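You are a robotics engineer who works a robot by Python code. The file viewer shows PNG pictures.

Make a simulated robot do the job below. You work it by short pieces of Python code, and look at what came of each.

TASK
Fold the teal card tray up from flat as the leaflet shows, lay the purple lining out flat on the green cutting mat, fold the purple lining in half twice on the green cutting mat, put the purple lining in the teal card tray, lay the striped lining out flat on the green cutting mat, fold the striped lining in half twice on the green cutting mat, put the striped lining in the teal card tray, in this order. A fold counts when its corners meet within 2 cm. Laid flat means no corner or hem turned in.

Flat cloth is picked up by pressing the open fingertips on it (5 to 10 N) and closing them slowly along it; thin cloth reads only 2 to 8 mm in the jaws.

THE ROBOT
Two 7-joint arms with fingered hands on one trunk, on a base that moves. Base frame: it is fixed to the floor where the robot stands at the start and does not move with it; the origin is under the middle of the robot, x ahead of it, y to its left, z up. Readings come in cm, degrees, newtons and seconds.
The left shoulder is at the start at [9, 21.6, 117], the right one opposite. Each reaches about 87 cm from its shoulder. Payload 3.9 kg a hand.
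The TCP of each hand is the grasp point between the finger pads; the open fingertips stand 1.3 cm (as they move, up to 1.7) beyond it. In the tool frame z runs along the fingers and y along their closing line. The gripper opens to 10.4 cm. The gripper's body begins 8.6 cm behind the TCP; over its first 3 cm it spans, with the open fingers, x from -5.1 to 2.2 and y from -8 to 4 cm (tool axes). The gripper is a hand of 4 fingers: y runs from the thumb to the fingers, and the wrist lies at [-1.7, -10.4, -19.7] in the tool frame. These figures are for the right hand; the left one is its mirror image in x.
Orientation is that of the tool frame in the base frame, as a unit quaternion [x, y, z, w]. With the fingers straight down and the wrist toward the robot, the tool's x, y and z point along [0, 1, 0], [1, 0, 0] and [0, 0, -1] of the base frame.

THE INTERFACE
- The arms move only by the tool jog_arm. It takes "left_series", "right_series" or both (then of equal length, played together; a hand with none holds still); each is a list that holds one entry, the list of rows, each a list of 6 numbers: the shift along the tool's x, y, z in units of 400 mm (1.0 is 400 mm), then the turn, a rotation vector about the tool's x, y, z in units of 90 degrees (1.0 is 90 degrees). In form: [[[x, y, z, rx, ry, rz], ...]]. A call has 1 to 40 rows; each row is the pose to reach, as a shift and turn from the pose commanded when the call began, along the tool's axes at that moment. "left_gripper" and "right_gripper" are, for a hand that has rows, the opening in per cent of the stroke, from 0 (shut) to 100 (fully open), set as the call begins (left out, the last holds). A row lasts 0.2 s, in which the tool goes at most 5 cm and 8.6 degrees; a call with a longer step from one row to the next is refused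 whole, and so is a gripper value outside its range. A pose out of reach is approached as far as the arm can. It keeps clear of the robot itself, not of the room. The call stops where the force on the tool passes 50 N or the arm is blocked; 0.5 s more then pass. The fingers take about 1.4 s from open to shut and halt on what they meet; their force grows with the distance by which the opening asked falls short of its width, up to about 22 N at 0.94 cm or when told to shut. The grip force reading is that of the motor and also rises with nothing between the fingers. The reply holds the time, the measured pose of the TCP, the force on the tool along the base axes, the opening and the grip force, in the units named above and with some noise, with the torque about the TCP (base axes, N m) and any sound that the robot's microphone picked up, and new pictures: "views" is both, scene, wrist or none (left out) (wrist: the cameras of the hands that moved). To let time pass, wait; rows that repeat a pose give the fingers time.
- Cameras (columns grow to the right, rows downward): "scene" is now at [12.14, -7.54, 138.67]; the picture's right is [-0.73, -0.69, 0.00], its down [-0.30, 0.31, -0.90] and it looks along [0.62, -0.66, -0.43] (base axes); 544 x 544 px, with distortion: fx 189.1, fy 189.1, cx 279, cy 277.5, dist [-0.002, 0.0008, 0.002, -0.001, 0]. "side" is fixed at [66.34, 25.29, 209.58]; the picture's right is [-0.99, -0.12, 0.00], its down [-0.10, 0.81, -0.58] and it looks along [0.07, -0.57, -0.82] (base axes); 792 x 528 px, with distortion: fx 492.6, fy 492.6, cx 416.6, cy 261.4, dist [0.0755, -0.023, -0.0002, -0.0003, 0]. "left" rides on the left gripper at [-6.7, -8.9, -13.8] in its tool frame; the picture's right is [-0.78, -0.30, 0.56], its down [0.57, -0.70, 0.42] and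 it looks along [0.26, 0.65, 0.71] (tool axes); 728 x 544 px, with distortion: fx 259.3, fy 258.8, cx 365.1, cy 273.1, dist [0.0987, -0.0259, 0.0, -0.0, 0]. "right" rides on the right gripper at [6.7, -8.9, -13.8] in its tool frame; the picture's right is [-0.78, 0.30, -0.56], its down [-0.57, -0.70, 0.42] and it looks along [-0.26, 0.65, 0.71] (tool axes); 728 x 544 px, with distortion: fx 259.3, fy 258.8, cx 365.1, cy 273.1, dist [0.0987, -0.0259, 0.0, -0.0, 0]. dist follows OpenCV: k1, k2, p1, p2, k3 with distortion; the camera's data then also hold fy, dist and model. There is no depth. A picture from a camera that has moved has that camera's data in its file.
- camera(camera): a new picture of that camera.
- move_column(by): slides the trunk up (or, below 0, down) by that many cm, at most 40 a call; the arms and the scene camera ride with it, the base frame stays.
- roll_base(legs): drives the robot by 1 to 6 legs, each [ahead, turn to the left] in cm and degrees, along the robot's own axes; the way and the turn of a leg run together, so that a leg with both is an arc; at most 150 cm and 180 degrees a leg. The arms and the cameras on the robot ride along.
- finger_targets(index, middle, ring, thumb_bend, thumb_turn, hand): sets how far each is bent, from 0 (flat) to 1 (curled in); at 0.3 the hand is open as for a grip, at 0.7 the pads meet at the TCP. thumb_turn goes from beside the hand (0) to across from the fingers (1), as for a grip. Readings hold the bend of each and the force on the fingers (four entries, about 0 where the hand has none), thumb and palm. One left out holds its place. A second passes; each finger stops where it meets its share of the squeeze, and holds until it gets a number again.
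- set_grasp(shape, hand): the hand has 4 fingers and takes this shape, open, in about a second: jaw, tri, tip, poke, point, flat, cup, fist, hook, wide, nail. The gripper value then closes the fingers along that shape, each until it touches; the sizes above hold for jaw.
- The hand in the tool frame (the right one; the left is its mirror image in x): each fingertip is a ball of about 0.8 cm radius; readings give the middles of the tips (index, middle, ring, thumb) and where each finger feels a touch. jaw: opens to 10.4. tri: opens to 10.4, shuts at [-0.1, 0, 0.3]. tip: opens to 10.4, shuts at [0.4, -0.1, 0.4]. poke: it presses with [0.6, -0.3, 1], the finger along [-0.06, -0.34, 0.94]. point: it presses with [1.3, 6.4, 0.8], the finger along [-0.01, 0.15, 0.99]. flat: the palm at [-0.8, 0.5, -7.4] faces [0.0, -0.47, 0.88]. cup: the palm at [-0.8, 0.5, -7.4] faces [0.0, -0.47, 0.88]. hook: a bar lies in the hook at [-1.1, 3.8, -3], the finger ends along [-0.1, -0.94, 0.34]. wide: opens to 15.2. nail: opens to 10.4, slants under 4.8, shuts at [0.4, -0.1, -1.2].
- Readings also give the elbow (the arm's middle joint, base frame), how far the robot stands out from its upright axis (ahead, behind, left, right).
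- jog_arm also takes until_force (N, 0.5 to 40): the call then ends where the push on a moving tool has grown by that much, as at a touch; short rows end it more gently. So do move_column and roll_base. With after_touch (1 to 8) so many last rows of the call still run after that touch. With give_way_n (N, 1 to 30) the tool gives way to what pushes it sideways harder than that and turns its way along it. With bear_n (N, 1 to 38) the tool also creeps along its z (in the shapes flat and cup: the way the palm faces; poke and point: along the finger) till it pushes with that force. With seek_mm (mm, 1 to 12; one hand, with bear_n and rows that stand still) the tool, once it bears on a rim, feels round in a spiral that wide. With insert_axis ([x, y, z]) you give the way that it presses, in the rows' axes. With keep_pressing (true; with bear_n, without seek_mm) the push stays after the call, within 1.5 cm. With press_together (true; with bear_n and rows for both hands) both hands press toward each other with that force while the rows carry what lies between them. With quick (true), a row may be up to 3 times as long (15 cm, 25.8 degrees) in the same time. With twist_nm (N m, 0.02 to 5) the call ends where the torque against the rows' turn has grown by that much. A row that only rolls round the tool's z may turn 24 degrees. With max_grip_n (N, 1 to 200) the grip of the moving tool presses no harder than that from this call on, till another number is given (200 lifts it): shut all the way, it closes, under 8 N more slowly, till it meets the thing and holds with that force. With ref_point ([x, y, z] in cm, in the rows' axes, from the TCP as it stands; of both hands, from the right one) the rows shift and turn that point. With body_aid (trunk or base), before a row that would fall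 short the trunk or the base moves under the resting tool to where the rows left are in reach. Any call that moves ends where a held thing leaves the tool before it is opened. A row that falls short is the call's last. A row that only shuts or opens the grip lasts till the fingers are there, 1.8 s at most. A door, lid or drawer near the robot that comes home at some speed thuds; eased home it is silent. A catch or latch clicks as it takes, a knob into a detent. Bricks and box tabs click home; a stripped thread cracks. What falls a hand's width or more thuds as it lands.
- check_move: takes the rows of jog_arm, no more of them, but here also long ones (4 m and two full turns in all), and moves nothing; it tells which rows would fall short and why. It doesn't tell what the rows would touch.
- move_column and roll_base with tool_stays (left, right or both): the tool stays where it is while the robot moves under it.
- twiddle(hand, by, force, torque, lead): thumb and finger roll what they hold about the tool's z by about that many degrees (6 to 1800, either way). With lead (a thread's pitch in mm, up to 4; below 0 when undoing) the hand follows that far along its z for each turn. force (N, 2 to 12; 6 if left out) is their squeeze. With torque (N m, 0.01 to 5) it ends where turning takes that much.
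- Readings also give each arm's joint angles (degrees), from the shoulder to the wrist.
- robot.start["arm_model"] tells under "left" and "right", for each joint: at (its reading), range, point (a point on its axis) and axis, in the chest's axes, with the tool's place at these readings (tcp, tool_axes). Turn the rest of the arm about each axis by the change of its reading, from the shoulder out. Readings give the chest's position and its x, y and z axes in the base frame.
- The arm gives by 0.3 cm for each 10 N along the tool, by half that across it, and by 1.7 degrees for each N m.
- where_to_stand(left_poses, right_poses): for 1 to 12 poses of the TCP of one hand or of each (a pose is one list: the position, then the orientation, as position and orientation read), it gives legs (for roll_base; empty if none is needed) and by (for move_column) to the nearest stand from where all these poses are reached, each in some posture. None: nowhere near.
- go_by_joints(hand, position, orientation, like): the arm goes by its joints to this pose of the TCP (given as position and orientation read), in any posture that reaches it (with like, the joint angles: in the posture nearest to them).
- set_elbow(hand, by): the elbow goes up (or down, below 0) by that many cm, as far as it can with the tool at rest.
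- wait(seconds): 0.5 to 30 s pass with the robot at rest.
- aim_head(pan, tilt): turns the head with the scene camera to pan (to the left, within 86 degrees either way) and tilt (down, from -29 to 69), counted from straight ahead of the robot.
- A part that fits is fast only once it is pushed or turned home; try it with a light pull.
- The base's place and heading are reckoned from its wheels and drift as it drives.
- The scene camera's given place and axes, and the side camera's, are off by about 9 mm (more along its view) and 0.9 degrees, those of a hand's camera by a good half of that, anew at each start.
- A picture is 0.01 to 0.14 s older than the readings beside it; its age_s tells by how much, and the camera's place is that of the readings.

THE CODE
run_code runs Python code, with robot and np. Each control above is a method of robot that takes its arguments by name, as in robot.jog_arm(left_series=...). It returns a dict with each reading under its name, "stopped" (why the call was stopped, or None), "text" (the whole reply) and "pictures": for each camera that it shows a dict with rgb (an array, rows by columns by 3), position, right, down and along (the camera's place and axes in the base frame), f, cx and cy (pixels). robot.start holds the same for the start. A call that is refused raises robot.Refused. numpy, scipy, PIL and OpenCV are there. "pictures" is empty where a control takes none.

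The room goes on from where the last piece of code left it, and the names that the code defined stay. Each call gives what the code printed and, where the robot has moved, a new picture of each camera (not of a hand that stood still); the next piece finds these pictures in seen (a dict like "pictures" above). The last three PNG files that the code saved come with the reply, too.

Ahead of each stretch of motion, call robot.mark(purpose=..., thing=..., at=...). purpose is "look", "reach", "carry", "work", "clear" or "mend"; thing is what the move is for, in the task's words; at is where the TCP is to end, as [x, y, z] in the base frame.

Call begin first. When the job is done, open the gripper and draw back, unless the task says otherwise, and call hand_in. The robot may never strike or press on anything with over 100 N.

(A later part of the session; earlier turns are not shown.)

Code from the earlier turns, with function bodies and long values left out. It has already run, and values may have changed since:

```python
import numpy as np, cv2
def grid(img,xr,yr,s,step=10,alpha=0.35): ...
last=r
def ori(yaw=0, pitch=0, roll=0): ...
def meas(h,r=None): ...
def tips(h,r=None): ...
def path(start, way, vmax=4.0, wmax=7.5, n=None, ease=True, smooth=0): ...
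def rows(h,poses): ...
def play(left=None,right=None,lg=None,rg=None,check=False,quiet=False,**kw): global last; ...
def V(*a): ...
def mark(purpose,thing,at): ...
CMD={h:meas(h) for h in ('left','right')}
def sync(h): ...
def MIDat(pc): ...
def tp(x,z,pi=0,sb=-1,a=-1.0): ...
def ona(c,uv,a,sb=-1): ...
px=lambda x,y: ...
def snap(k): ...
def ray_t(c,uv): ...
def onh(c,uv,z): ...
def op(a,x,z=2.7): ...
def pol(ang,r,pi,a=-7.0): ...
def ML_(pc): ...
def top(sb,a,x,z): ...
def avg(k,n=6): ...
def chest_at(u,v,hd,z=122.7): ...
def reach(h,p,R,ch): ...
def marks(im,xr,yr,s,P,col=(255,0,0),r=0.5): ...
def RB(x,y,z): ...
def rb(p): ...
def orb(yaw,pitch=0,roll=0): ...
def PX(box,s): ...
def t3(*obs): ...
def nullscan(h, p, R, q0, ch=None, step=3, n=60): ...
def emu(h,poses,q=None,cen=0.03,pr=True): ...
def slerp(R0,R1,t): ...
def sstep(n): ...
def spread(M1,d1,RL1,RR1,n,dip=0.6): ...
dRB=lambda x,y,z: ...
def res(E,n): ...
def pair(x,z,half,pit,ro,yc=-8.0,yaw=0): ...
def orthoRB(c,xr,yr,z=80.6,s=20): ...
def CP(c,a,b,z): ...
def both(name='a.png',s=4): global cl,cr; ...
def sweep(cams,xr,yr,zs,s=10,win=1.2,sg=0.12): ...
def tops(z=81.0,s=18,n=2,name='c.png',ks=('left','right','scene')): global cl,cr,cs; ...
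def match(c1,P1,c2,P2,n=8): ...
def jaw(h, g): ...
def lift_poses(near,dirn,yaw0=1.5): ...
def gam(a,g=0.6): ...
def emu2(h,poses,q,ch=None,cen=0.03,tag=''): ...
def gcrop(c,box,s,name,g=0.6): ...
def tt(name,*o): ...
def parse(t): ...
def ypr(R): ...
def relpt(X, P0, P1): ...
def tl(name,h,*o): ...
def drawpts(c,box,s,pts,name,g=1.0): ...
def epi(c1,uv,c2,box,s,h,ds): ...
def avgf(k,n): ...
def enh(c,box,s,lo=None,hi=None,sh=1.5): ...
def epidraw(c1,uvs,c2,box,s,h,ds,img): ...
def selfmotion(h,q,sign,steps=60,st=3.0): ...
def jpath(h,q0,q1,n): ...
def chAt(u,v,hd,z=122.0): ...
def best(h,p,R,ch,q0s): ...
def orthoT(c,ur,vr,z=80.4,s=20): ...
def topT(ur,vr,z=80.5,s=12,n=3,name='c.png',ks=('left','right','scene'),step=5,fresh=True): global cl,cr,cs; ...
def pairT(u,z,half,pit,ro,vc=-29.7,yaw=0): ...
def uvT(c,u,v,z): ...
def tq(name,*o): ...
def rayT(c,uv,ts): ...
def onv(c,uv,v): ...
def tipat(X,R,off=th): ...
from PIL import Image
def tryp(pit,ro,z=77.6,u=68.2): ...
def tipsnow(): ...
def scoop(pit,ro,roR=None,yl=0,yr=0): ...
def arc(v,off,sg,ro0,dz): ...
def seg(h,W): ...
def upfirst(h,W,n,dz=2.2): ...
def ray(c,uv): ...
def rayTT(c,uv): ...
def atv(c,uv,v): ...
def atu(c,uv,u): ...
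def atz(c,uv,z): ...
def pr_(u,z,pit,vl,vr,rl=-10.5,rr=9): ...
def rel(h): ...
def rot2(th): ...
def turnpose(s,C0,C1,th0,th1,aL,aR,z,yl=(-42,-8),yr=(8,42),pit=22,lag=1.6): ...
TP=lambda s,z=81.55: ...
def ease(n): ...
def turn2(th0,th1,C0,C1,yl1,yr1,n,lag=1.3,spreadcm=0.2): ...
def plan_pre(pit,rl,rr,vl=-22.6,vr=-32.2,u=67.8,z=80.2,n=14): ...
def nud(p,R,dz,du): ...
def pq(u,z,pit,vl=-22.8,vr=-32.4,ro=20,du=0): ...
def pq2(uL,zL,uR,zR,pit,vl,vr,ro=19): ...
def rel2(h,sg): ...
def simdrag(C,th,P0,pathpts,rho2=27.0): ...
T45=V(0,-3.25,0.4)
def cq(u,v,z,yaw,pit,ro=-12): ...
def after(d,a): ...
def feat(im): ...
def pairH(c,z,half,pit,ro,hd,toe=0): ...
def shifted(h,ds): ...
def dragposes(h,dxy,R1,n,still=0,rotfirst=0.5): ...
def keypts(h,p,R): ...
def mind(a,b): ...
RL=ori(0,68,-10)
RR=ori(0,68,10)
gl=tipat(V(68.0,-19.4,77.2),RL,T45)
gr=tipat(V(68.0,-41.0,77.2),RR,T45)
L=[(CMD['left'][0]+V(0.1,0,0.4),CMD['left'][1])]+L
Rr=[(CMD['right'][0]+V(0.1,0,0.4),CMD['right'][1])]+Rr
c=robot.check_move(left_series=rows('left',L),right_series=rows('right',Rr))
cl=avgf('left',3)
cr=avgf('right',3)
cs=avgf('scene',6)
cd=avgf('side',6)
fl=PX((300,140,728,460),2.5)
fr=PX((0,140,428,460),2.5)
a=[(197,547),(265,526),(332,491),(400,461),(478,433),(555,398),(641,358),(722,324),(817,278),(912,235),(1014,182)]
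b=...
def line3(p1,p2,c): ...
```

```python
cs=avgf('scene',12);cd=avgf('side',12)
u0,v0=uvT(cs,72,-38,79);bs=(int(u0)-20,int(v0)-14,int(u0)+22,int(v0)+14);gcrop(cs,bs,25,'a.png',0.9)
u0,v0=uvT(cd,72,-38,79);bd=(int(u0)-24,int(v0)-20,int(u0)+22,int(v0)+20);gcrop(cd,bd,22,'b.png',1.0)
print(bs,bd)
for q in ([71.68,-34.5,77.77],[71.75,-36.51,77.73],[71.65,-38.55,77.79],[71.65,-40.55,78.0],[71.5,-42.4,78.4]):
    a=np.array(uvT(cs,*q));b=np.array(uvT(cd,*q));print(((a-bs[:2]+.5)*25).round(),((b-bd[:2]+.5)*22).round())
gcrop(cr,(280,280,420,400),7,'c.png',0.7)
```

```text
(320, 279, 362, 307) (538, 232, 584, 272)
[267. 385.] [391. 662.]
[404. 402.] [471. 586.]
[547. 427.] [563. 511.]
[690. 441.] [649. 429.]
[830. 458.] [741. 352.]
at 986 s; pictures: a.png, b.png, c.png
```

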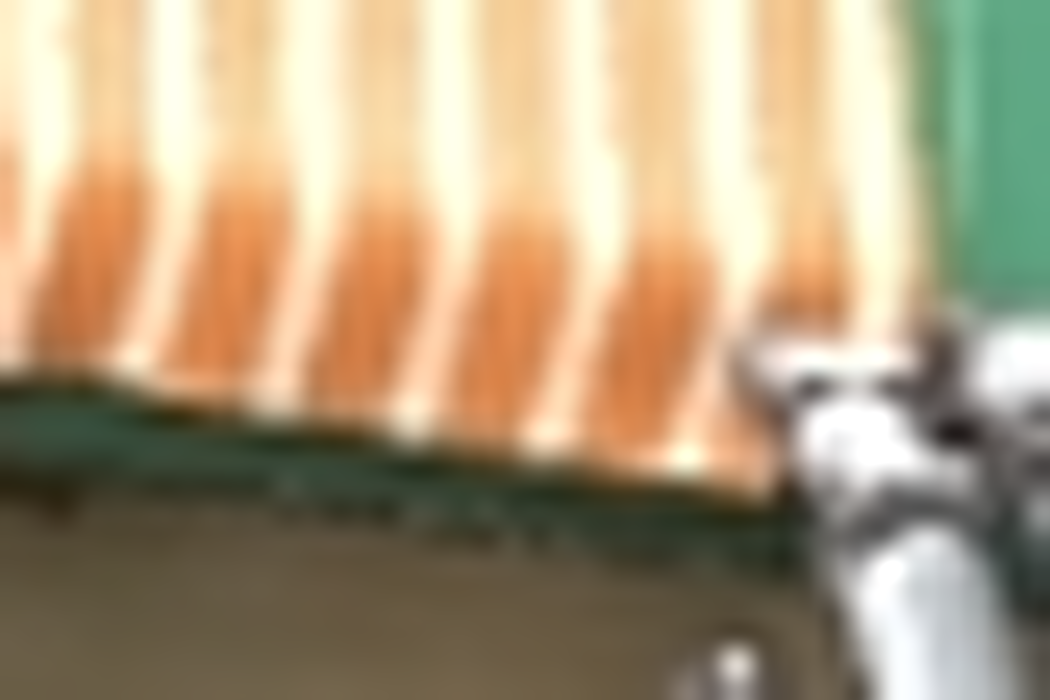

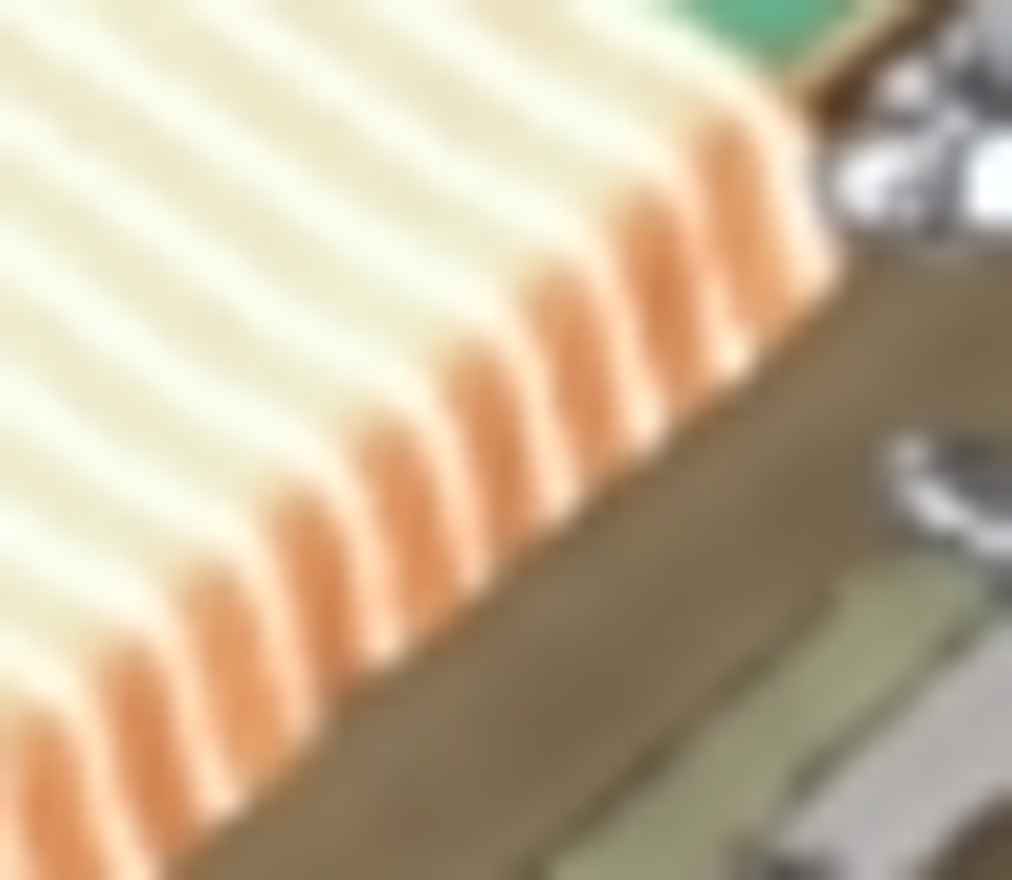

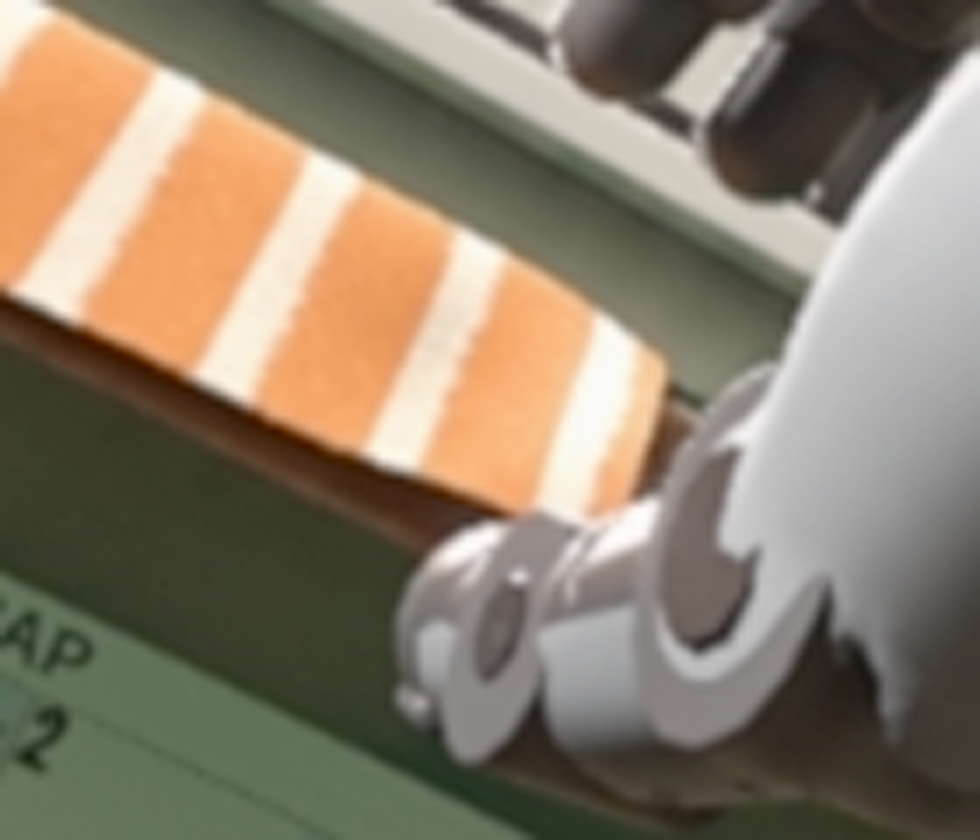

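```python
def scoop(h,u0,v0,z0,D,n=6):
    t=tips(h)[3];p,R=CMD[h];g=p+V(u0,v0,z0)-t
    return path(CMD[h],[(g+V(-0.8,0,-0.2),R),(g,R)],n=n)+[(g+V(a,0,b),R) for a,b in D]
D2=[(0.05,0.2),(0.05,0.55),(-0.1,0.95),(-0.35,1.4),(-0.55,1.85),(-0.7,2.3),(-0.75,2.7),(-0.6,3.0),(-0.35,3.15),(-0.15,3.2)]
L=scoop('left',71.85,-19.0,76.95,D2);Rr=scoop('right',71.85,-41.4,76.85,D2)
mark('reach','striped lining',L[-1][0])
play(left=L,right=Rr,until_force=12)
print(tips('left')[3],tips('right')[3])
cl=avgf('left',3);cr=avgf('right',3)
gcrop(cl,(320,250,520,420),5,'a.png',0.7)
gcrop(cr,(220,250,420,420),5,'b.png',0.7)
cs=avgf('scene',6);u0,v0=uvT(cs,72,-30,79);gcrop(cs,(int(u0)-55,int(v0)-25,int(u0)+55,int(v0)+25),10,'c.png',0.9)
```

```text
t 990.6 stopped None ["left joints allow a turn about the tool's z of: [220.0, -70.0]", "right joints allow a turn about the tool's z of: [30.0, -130.0]", 'stops so far: 3, the hardest at 71 N']
  left p [ 72.69 -18.72  83.39] ypr [-0.8 67.8 -8.8] F [-0.6 -0.7  1. ] open 4.59 grip 0.1 ff [0.0, 0.0, 0.0, 0.1, 0.1, 0.0] elb [ 46.  14. 100.] q [ 23  37 -90  86 -86 -84 136]
  right p [ 72.73 -41.53  83.13] ypr [ 0.8 67.1  9.5] F [ 0.5  0.2 -0.4] open 4.73 grip 0.0 ff [0.0, 0.0, 0.0, 0.1, 0.0, 0.0] elb [ 20. -48.  97.] q [-32  12 -22 102  12  36  -6]
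[ 71.76 -18.8   80.31] [ 71.75 -41.5   80.04]
at 991 s; pictures: scene, right, left, side, a.png, b.png, c.png
```

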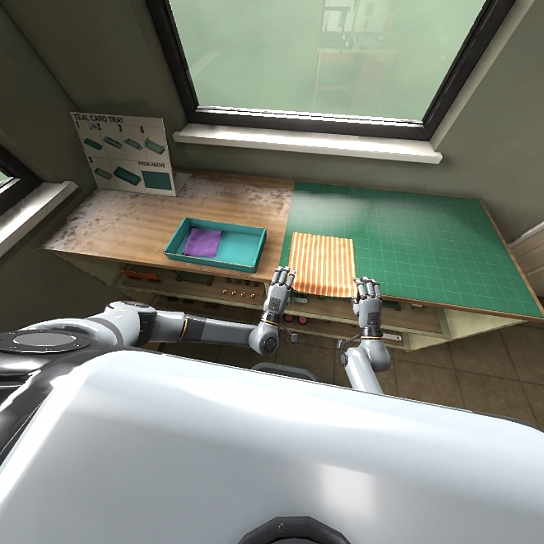

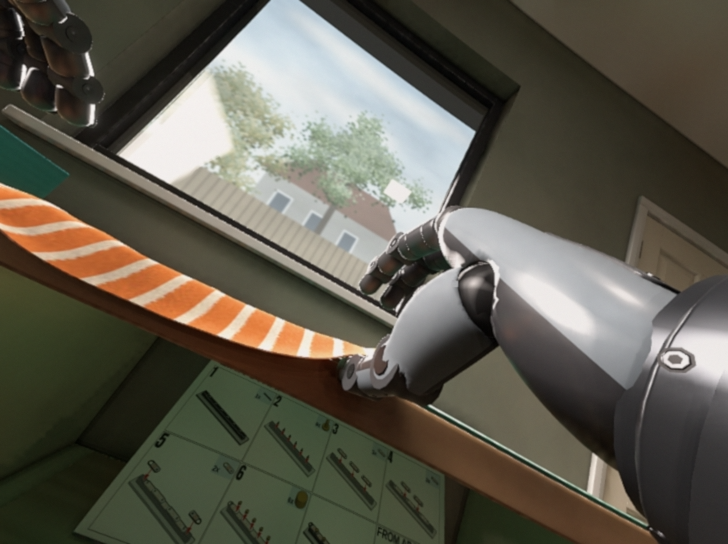

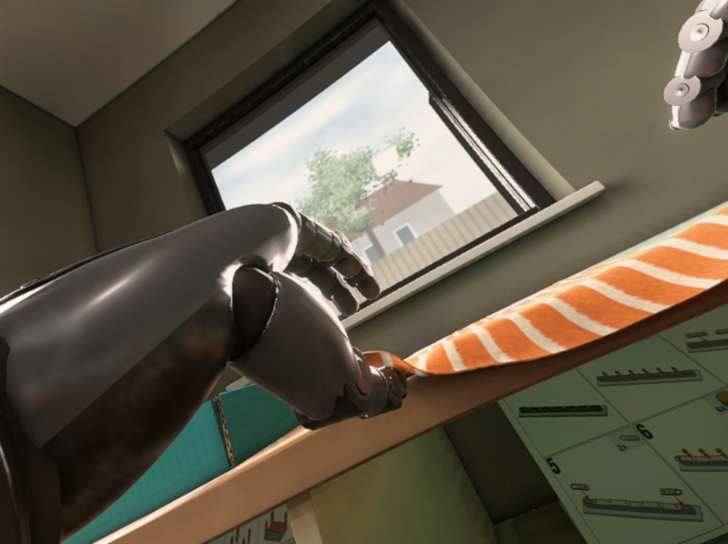

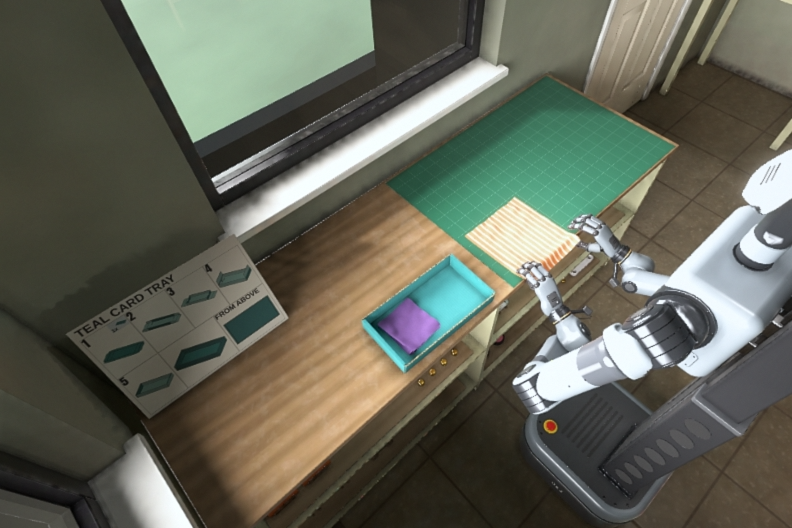

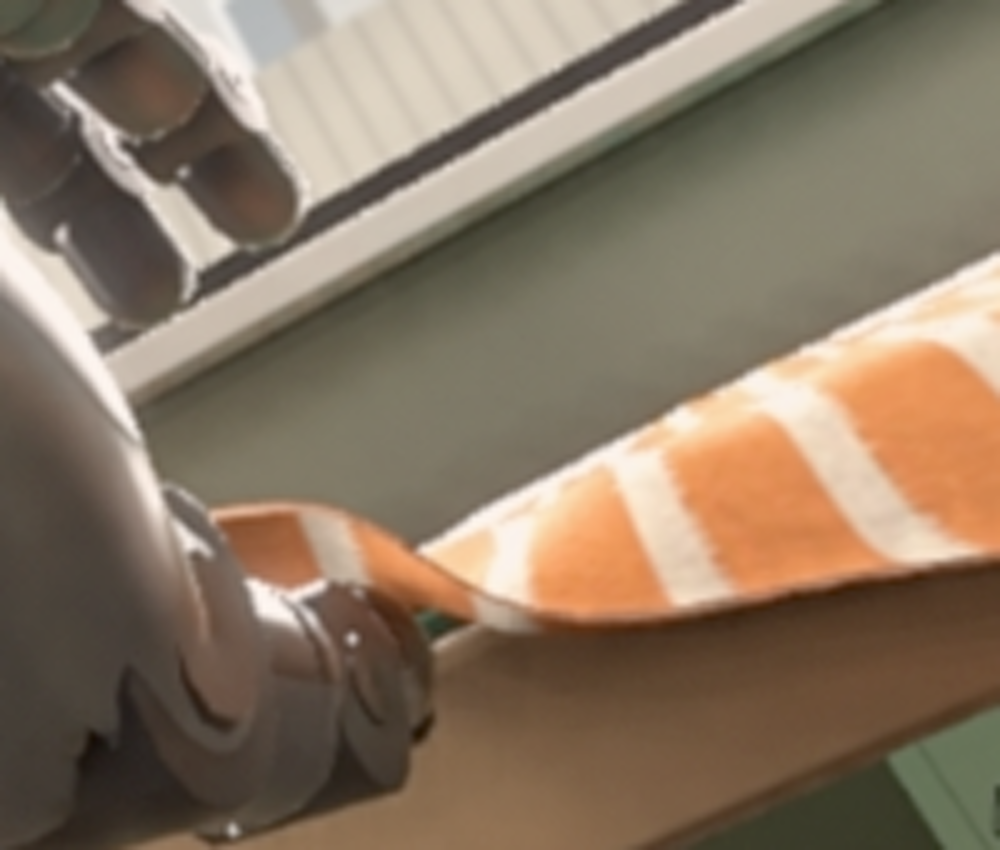

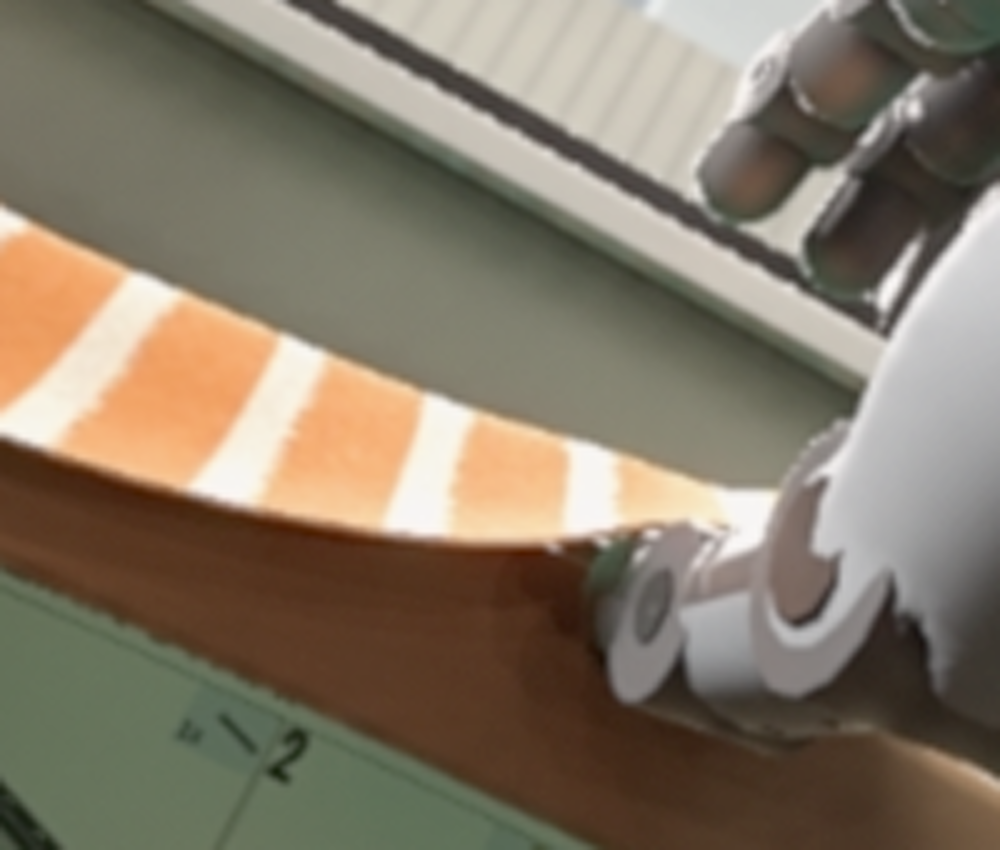

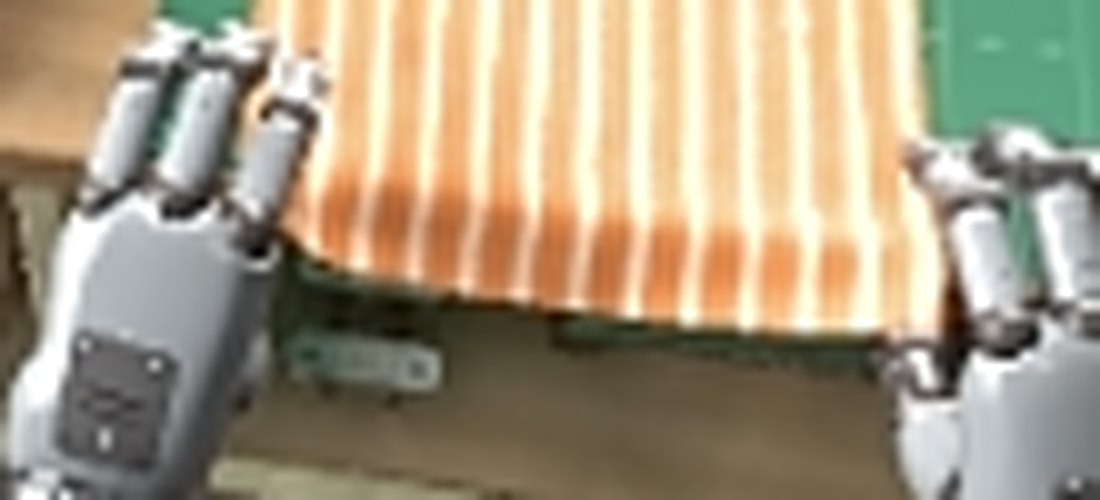

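```python
fl=PX((320,250,520,420),5);fr=PX((220,250,420,420),5);bs=(int(u0)-55,int(v0)-25,int(u0)+55,int(v0)+25);fs=PX(bs,10)
off=V(0.0,0,0)
tq('s12',(cr,fr(592,543)),(cs,fs(866,337)));tq('s11',(cr,fr(418,540)),(cs,fs(803,335)));tq('s10',(cr,fr(222,497)),(cs,fs(747,332)))
tq('s3',(cl,fl(705,603)),(cs,fs(355,268)));tq('s4',(cl,fl(940,562)),(cs,fs(410,283)))
print('s1',atv(cl,fl(322,508),-18.7).round(2),'s2',atv(cl,fl(497,600),-20.55).round(2))
print('s13 thumb',atv(cr,fr(735,522),-42.2).round(2))
print(tips('left'),tips('right'))
gcrop(cr,(0,170,120,290),7,'a.png',0.7);gcrop(cl,(620,190,728,290),7,'b.png',0.7)
```

```text
s12 [ 70.11 -40.36  80.45] [0.11 0.11]
s11 [ 70.22 -38.57  79.66] [0.03 0.03]
s10 [ 70.23 -36.68  79.21] [0.02 0.02]
s3 [ 70.31 -22.57  79.56] [0.1 0.1]
s4 [ 70.3  -24.56  79.07] [0.15 0.15]
s1 [ 74.52 -18.7   81.97] s2 [ 72.01 -20.55  80.21]
s13 thumb [ 72.23 -42.2   81.43]
[[ 74.02 -19.79  86.2 ]
 [ 74.45 -17.74  85.99]
 [ 74.36 -15.55  86.05]
 [ 71.76 -18.8   80.31]] [[ 74.08 -40.48  85.87]
 [ 74.49 -42.46  85.76]
 [ 74.55 -44.72  85.71]
 [ 71.75 -41.5   80.04]]
at 991 s; pictures: a.png, b.png
```

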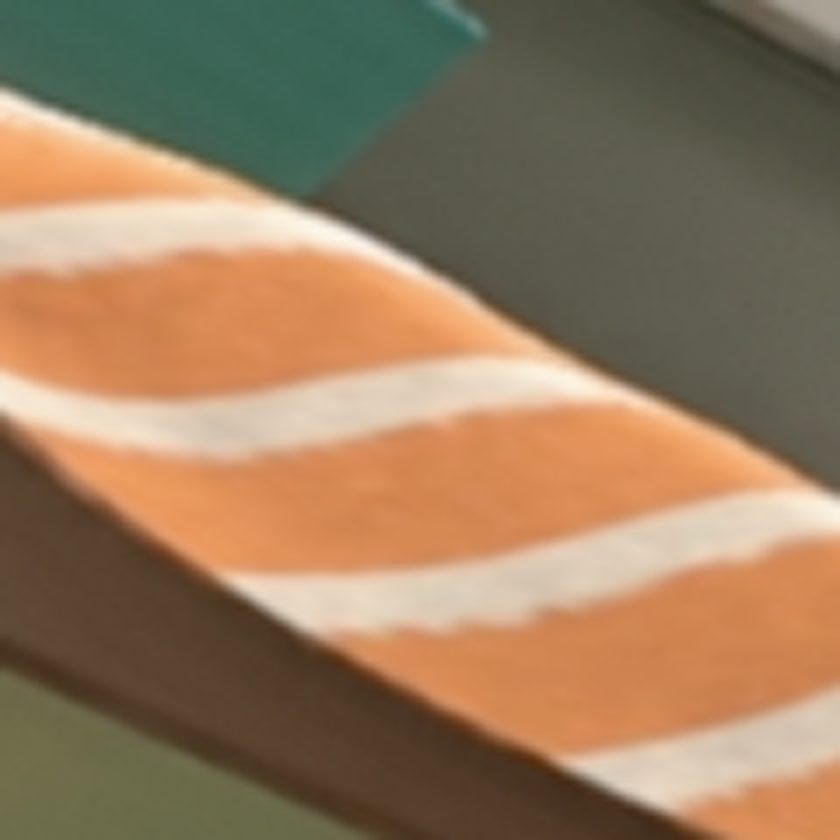

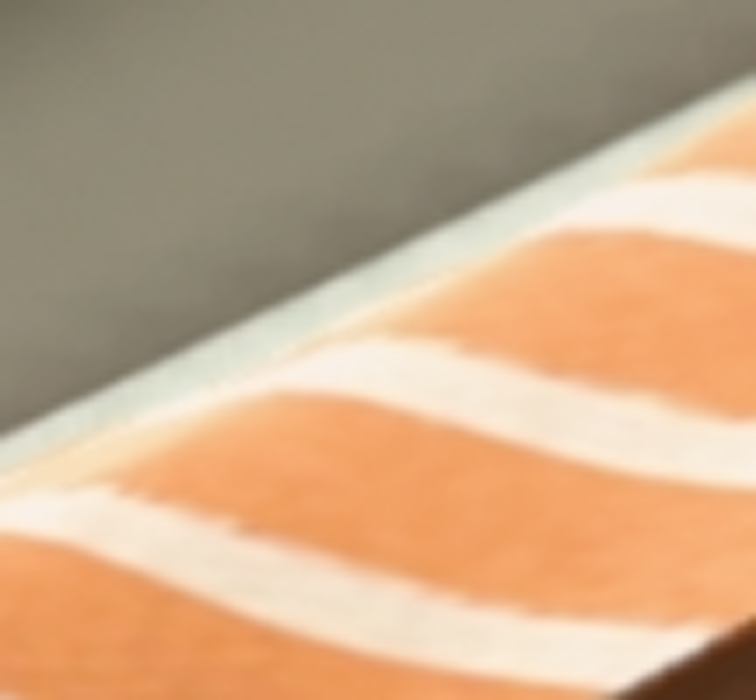

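```python
dl=[(-0.05*i,-0.04*i,-0.05*i) for i in (1,2,3,4,4,4,4,4)];dr=[(-0.05*i,0.04*i,0) for i in (1,2,3,4,4,4,4,4)]
mark('work','striped lining',CMD['left'][0])
play(left=shifted('left',dl),right=shifted('right',dr),lg=0,rg=0,max_grip_n=9)
print(tips('left'),tips('right'))
cl=avgf('left',3);cr=avgf('right',3)
gcrop(cl,(320,230,540,420),4.5,'a.png',0.7)
gcrop(cr,(200,230,420,420),4.5,'b.png',0.7)
cs=avgf('scene',6);u0,v0=uvT(cs,72,-30,79);gcrop(cs,(int(u0)-55,int(v0)-25,int(u0)+55,int(v0)+25),10,'c.png',0.9)
```

```text
t 997.1 stopped None ["left joints allow a turn about the tool's z of: [220.0, -70.0]", "right joints allow a turn about the tool's z of: [30.0, -130.0]", 'stops so far: 3, the hardest at 71 N']
  left p [ 72.31 -19.15  83.21] ypr [-0.8 67.8 -8.8] F [1.1 0.5 0.4] open 0.0 grip 8.5 ff [0.0, 0.0, 0.0, 0.0, 0.0, 0.1] elb [ 46.  14. 100.] q [ 22  36 -90  85 -86 -85 136]
  right p [ 72.48 -41.27  83.24] ypr [ 0.8 67.1  9.5] F [-0.1 -0.8  0.6] open 0.0 grip 9.0 ff [0.0, 0.1, 0.0, 0.1, 0.0, 0.0] elb [ 20. -48.  97.] q [-32  12 -22 102  12  36  -7]
[[ 72.84 -19.91  83.4 ]
 [ 73.05 -18.15  83.38]
 [ 72.84 -16.28  83.01]
 [ 72.6  -19.16  82.75]] [[ 72.79 -40.55  83.41]
 [ 73.02 -42.31  83.14]
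 [ 73.13 -44.08  83.09]
 [ 72.46 -41.17  82.27]]
at 1003 s; pictures: scene, right, left, side, a.png, b.png, c.png
```

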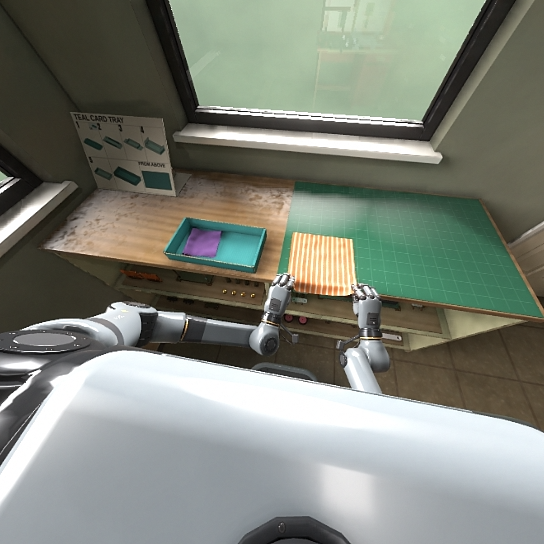

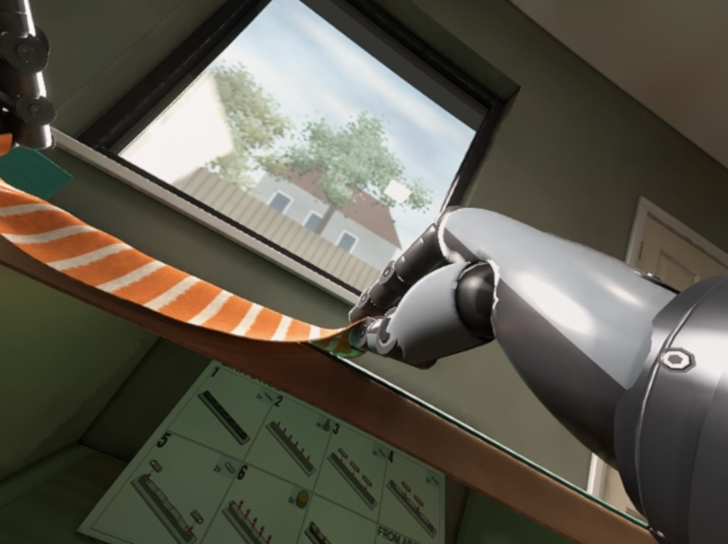

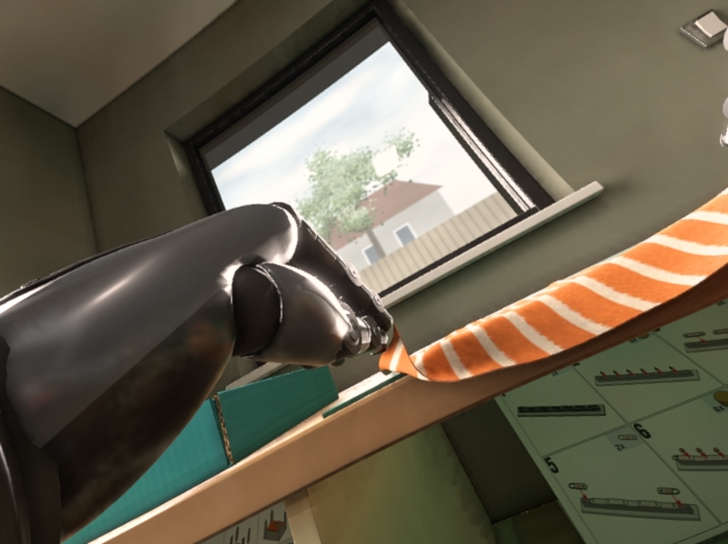

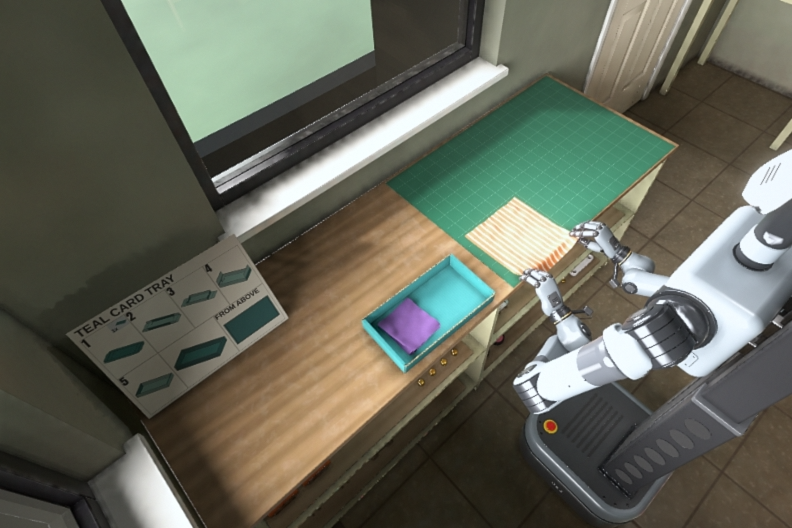

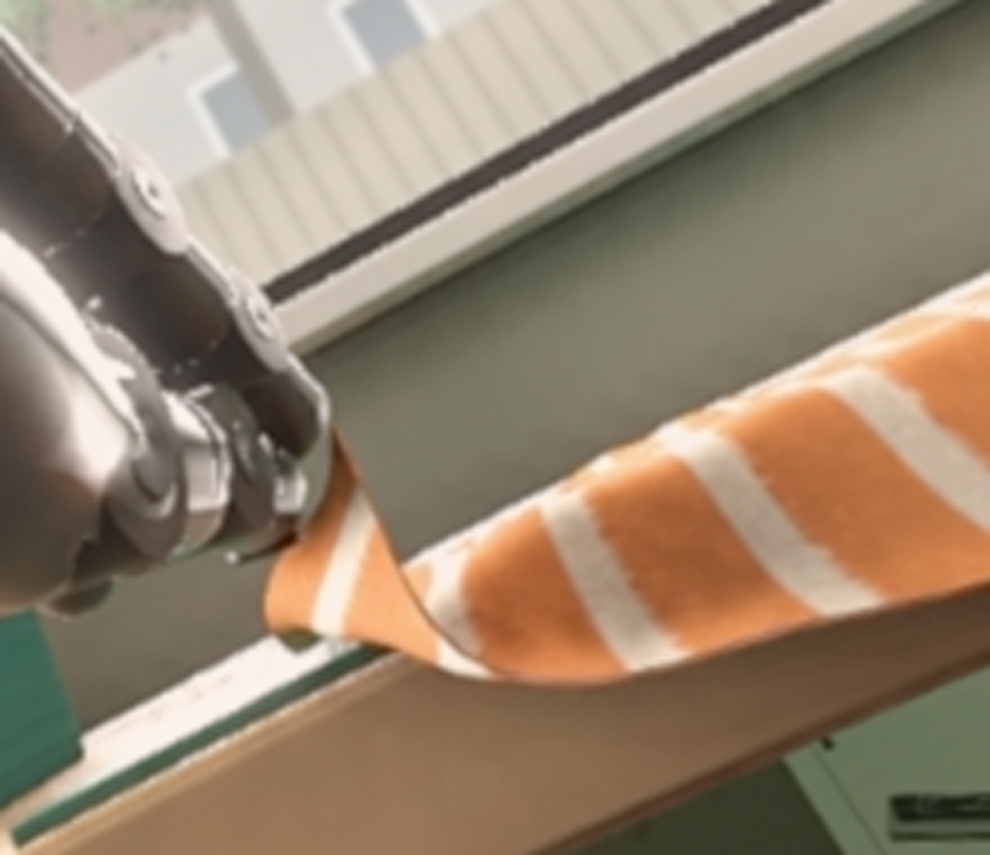

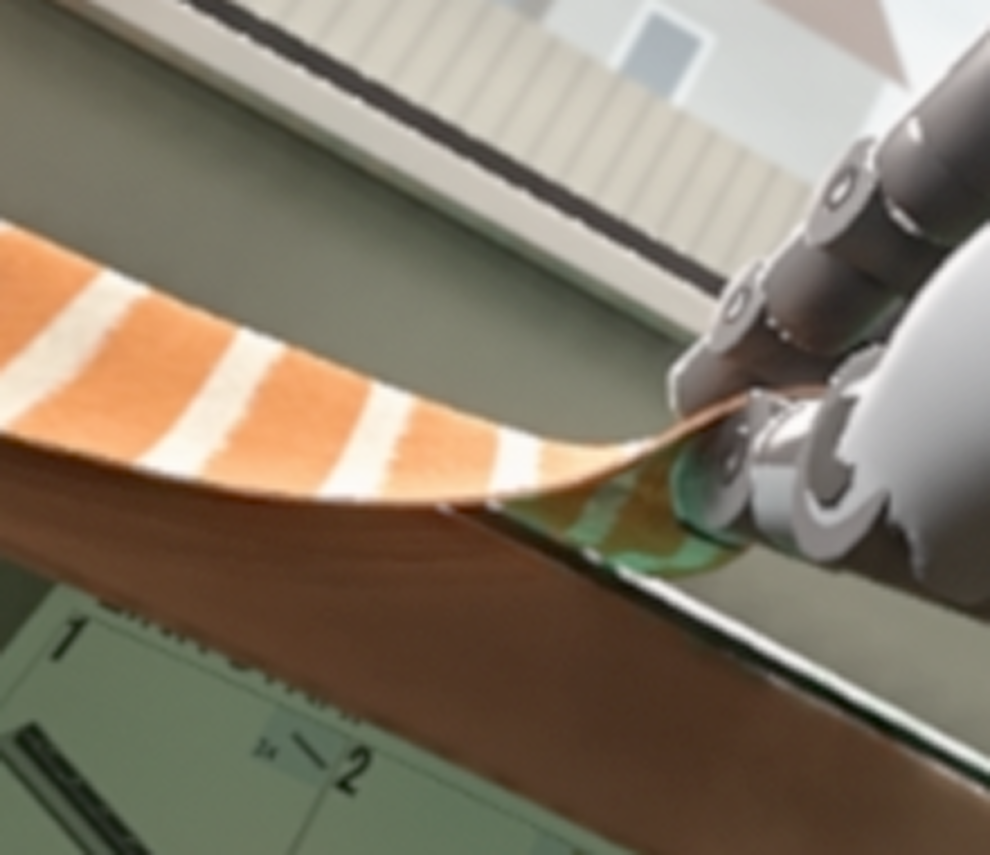

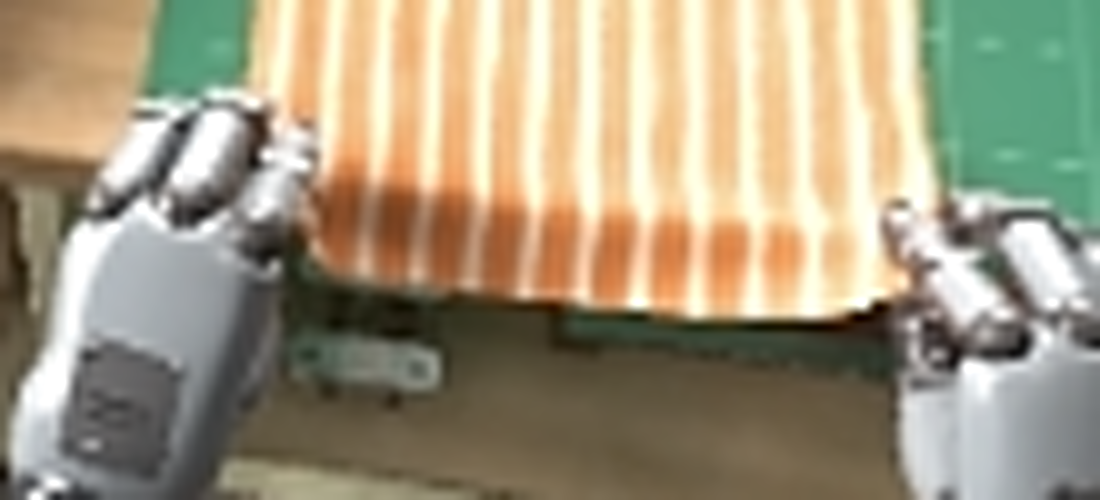

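```python
cl=avgf('left',5);cr=avgf('right',5);cd=avgf('side',10)
a=gcrop(cl,(330,290,440,395),8,None,0.55);b=gcrop(cr,(0,95,100,200),8,None,0.6)
Image.fromarray(np.hstack([a,b])).save('a.png')
u0,v0=uvT(cd,73,-19,82);gcrop(cd,(int(u0)-25,int(v0)-22,int(u0)+25,int(v0)+22),20,'b.png',1.0)
print(last['text'].split('right_position')[0][-700:])
for t in tips('left'): print(((np.array(uvT(cl,*t))-(330,290)+.5)*8).round(),((np.array(uvT(cr,*t))-(0,95)+.5)*8).round()+(880,0))
```

```text
time_s: 997.1
left_position: [43.03, -61.19, 83.21]
left_orientation: [0.771, 0.303, 0.172, 0.533]
left_contact_force: [1.2, -0.3, 0.4]
left_mean force: [0.17, 0.17, 0.07]
left_wrist_torque: [0.04, -0.02, -0.01]
left_opening: 0.0
left_grip_force: 8.5
left_shape: jaw
left_bend: [0.7, 0.71, 0.72, 0.7, 1.0]
left_finger forces: [0.0, 0.0, 0.0, 0.0, 0.0, 0.1]
left_fingertips: [[-0.67, 0.38, 0.54], [1.1, 0.43, 0.44], [2.93, -0.01, 0.07], [0.07, -0.32, 0.44]]
left_joint angles: [22.5, 36.2, -89.7, 85.3, -85.9, -84.6, 135.9]
left_elbow: [44.39, -18.69, 99.5]

[415. 275.] [1073.  330.]
[234. 380.] [827. 203.]
[ 46. 534.] [477.  66.]
[363. 397.] [836. 309.]
at 1014 s; pictures: a.png, b.png
```

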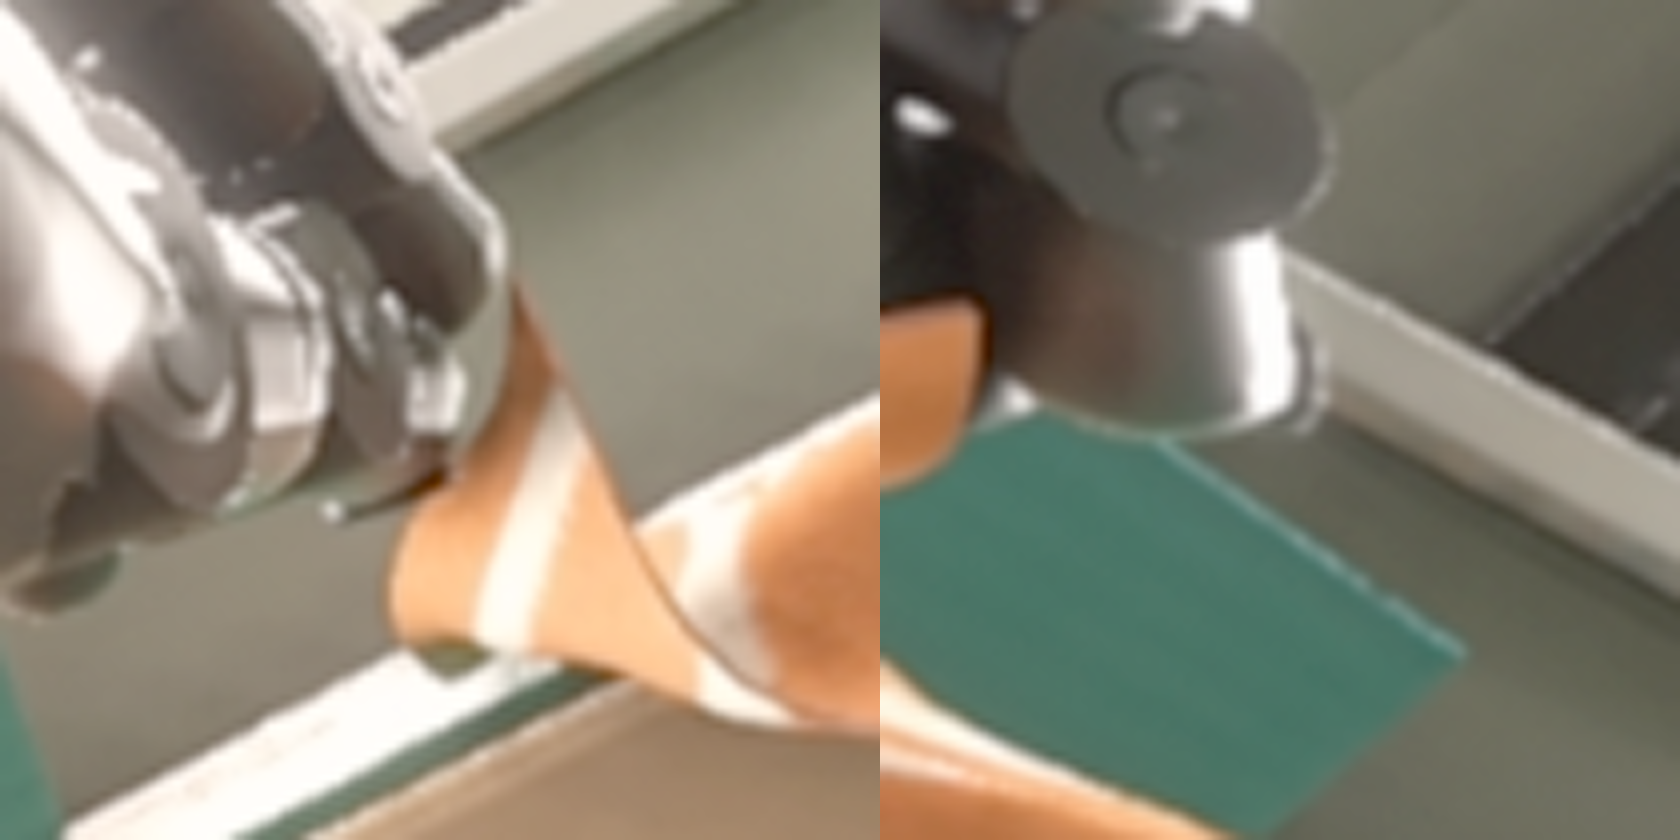

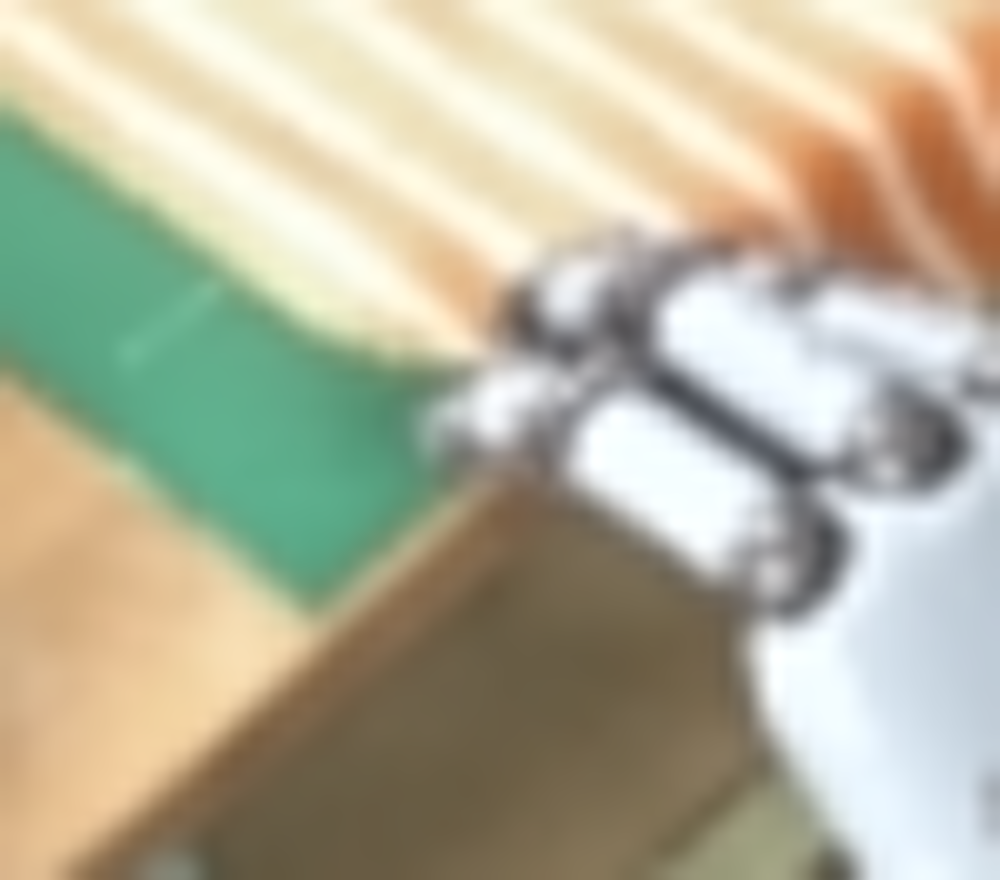

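```python
p,R=CMD['left']
pm,Rm=meas('left');th45=pm+Rm@T45
g=p+V(71.85,-20.0,76.8)-th45
L=[(p+V(-0.1,0.1,-0.1),R),(p+V(-0.3,0.2,-0.3),R)]+path((p+V(-0.3,0.2,-0.3),R),[(V(g[0]-0.7,p[1]+0.2,g[2]+1.3),R),(V(g[0]-0.4,p[1],g[2]-0.1),R),(g,R)],n=9)
mark('mend','striped lining',g)
play(left=L,lg=45,until_force=12)
print(tips('left')[3])
cl=snap('left');cr=snap('right');cs=avgf('scene',3)
a=gcrop(cl,(320,250,520,420),5,'a.png',0.7)
b=gcrop(cr,(0,130,200,300),5,'b.png',0.7)
u0,v0=uvT(cs,72,-30,79);gcrop(cs,(int(u0)-55,int(v0)-25,int(u0)+55,int(v0)+25),10,'c.png',0.9)
```

```text
t 1016.7 stopped None ["left joints allow a turn about the tool's z of: [230.0, -60.0]", 'stops so far: 3, the hardest at 71 N']
  left p [ 72.72 -19.95  79.91] ypr [-0.8 67.8 -8.8] F [-0.2  0.5  0.2] open 4.68 grip 0.1 ff [0.1, 0.0, 0.1, 0.1, 0.0, 0.1] elb [46. 11. 98.] q [ 22  31 -90  76 -87 -85 140]
[ 71.81 -19.95  76.82]
at 1017 s; pictures: scene, left, side, a.png, b.png, c.png
```

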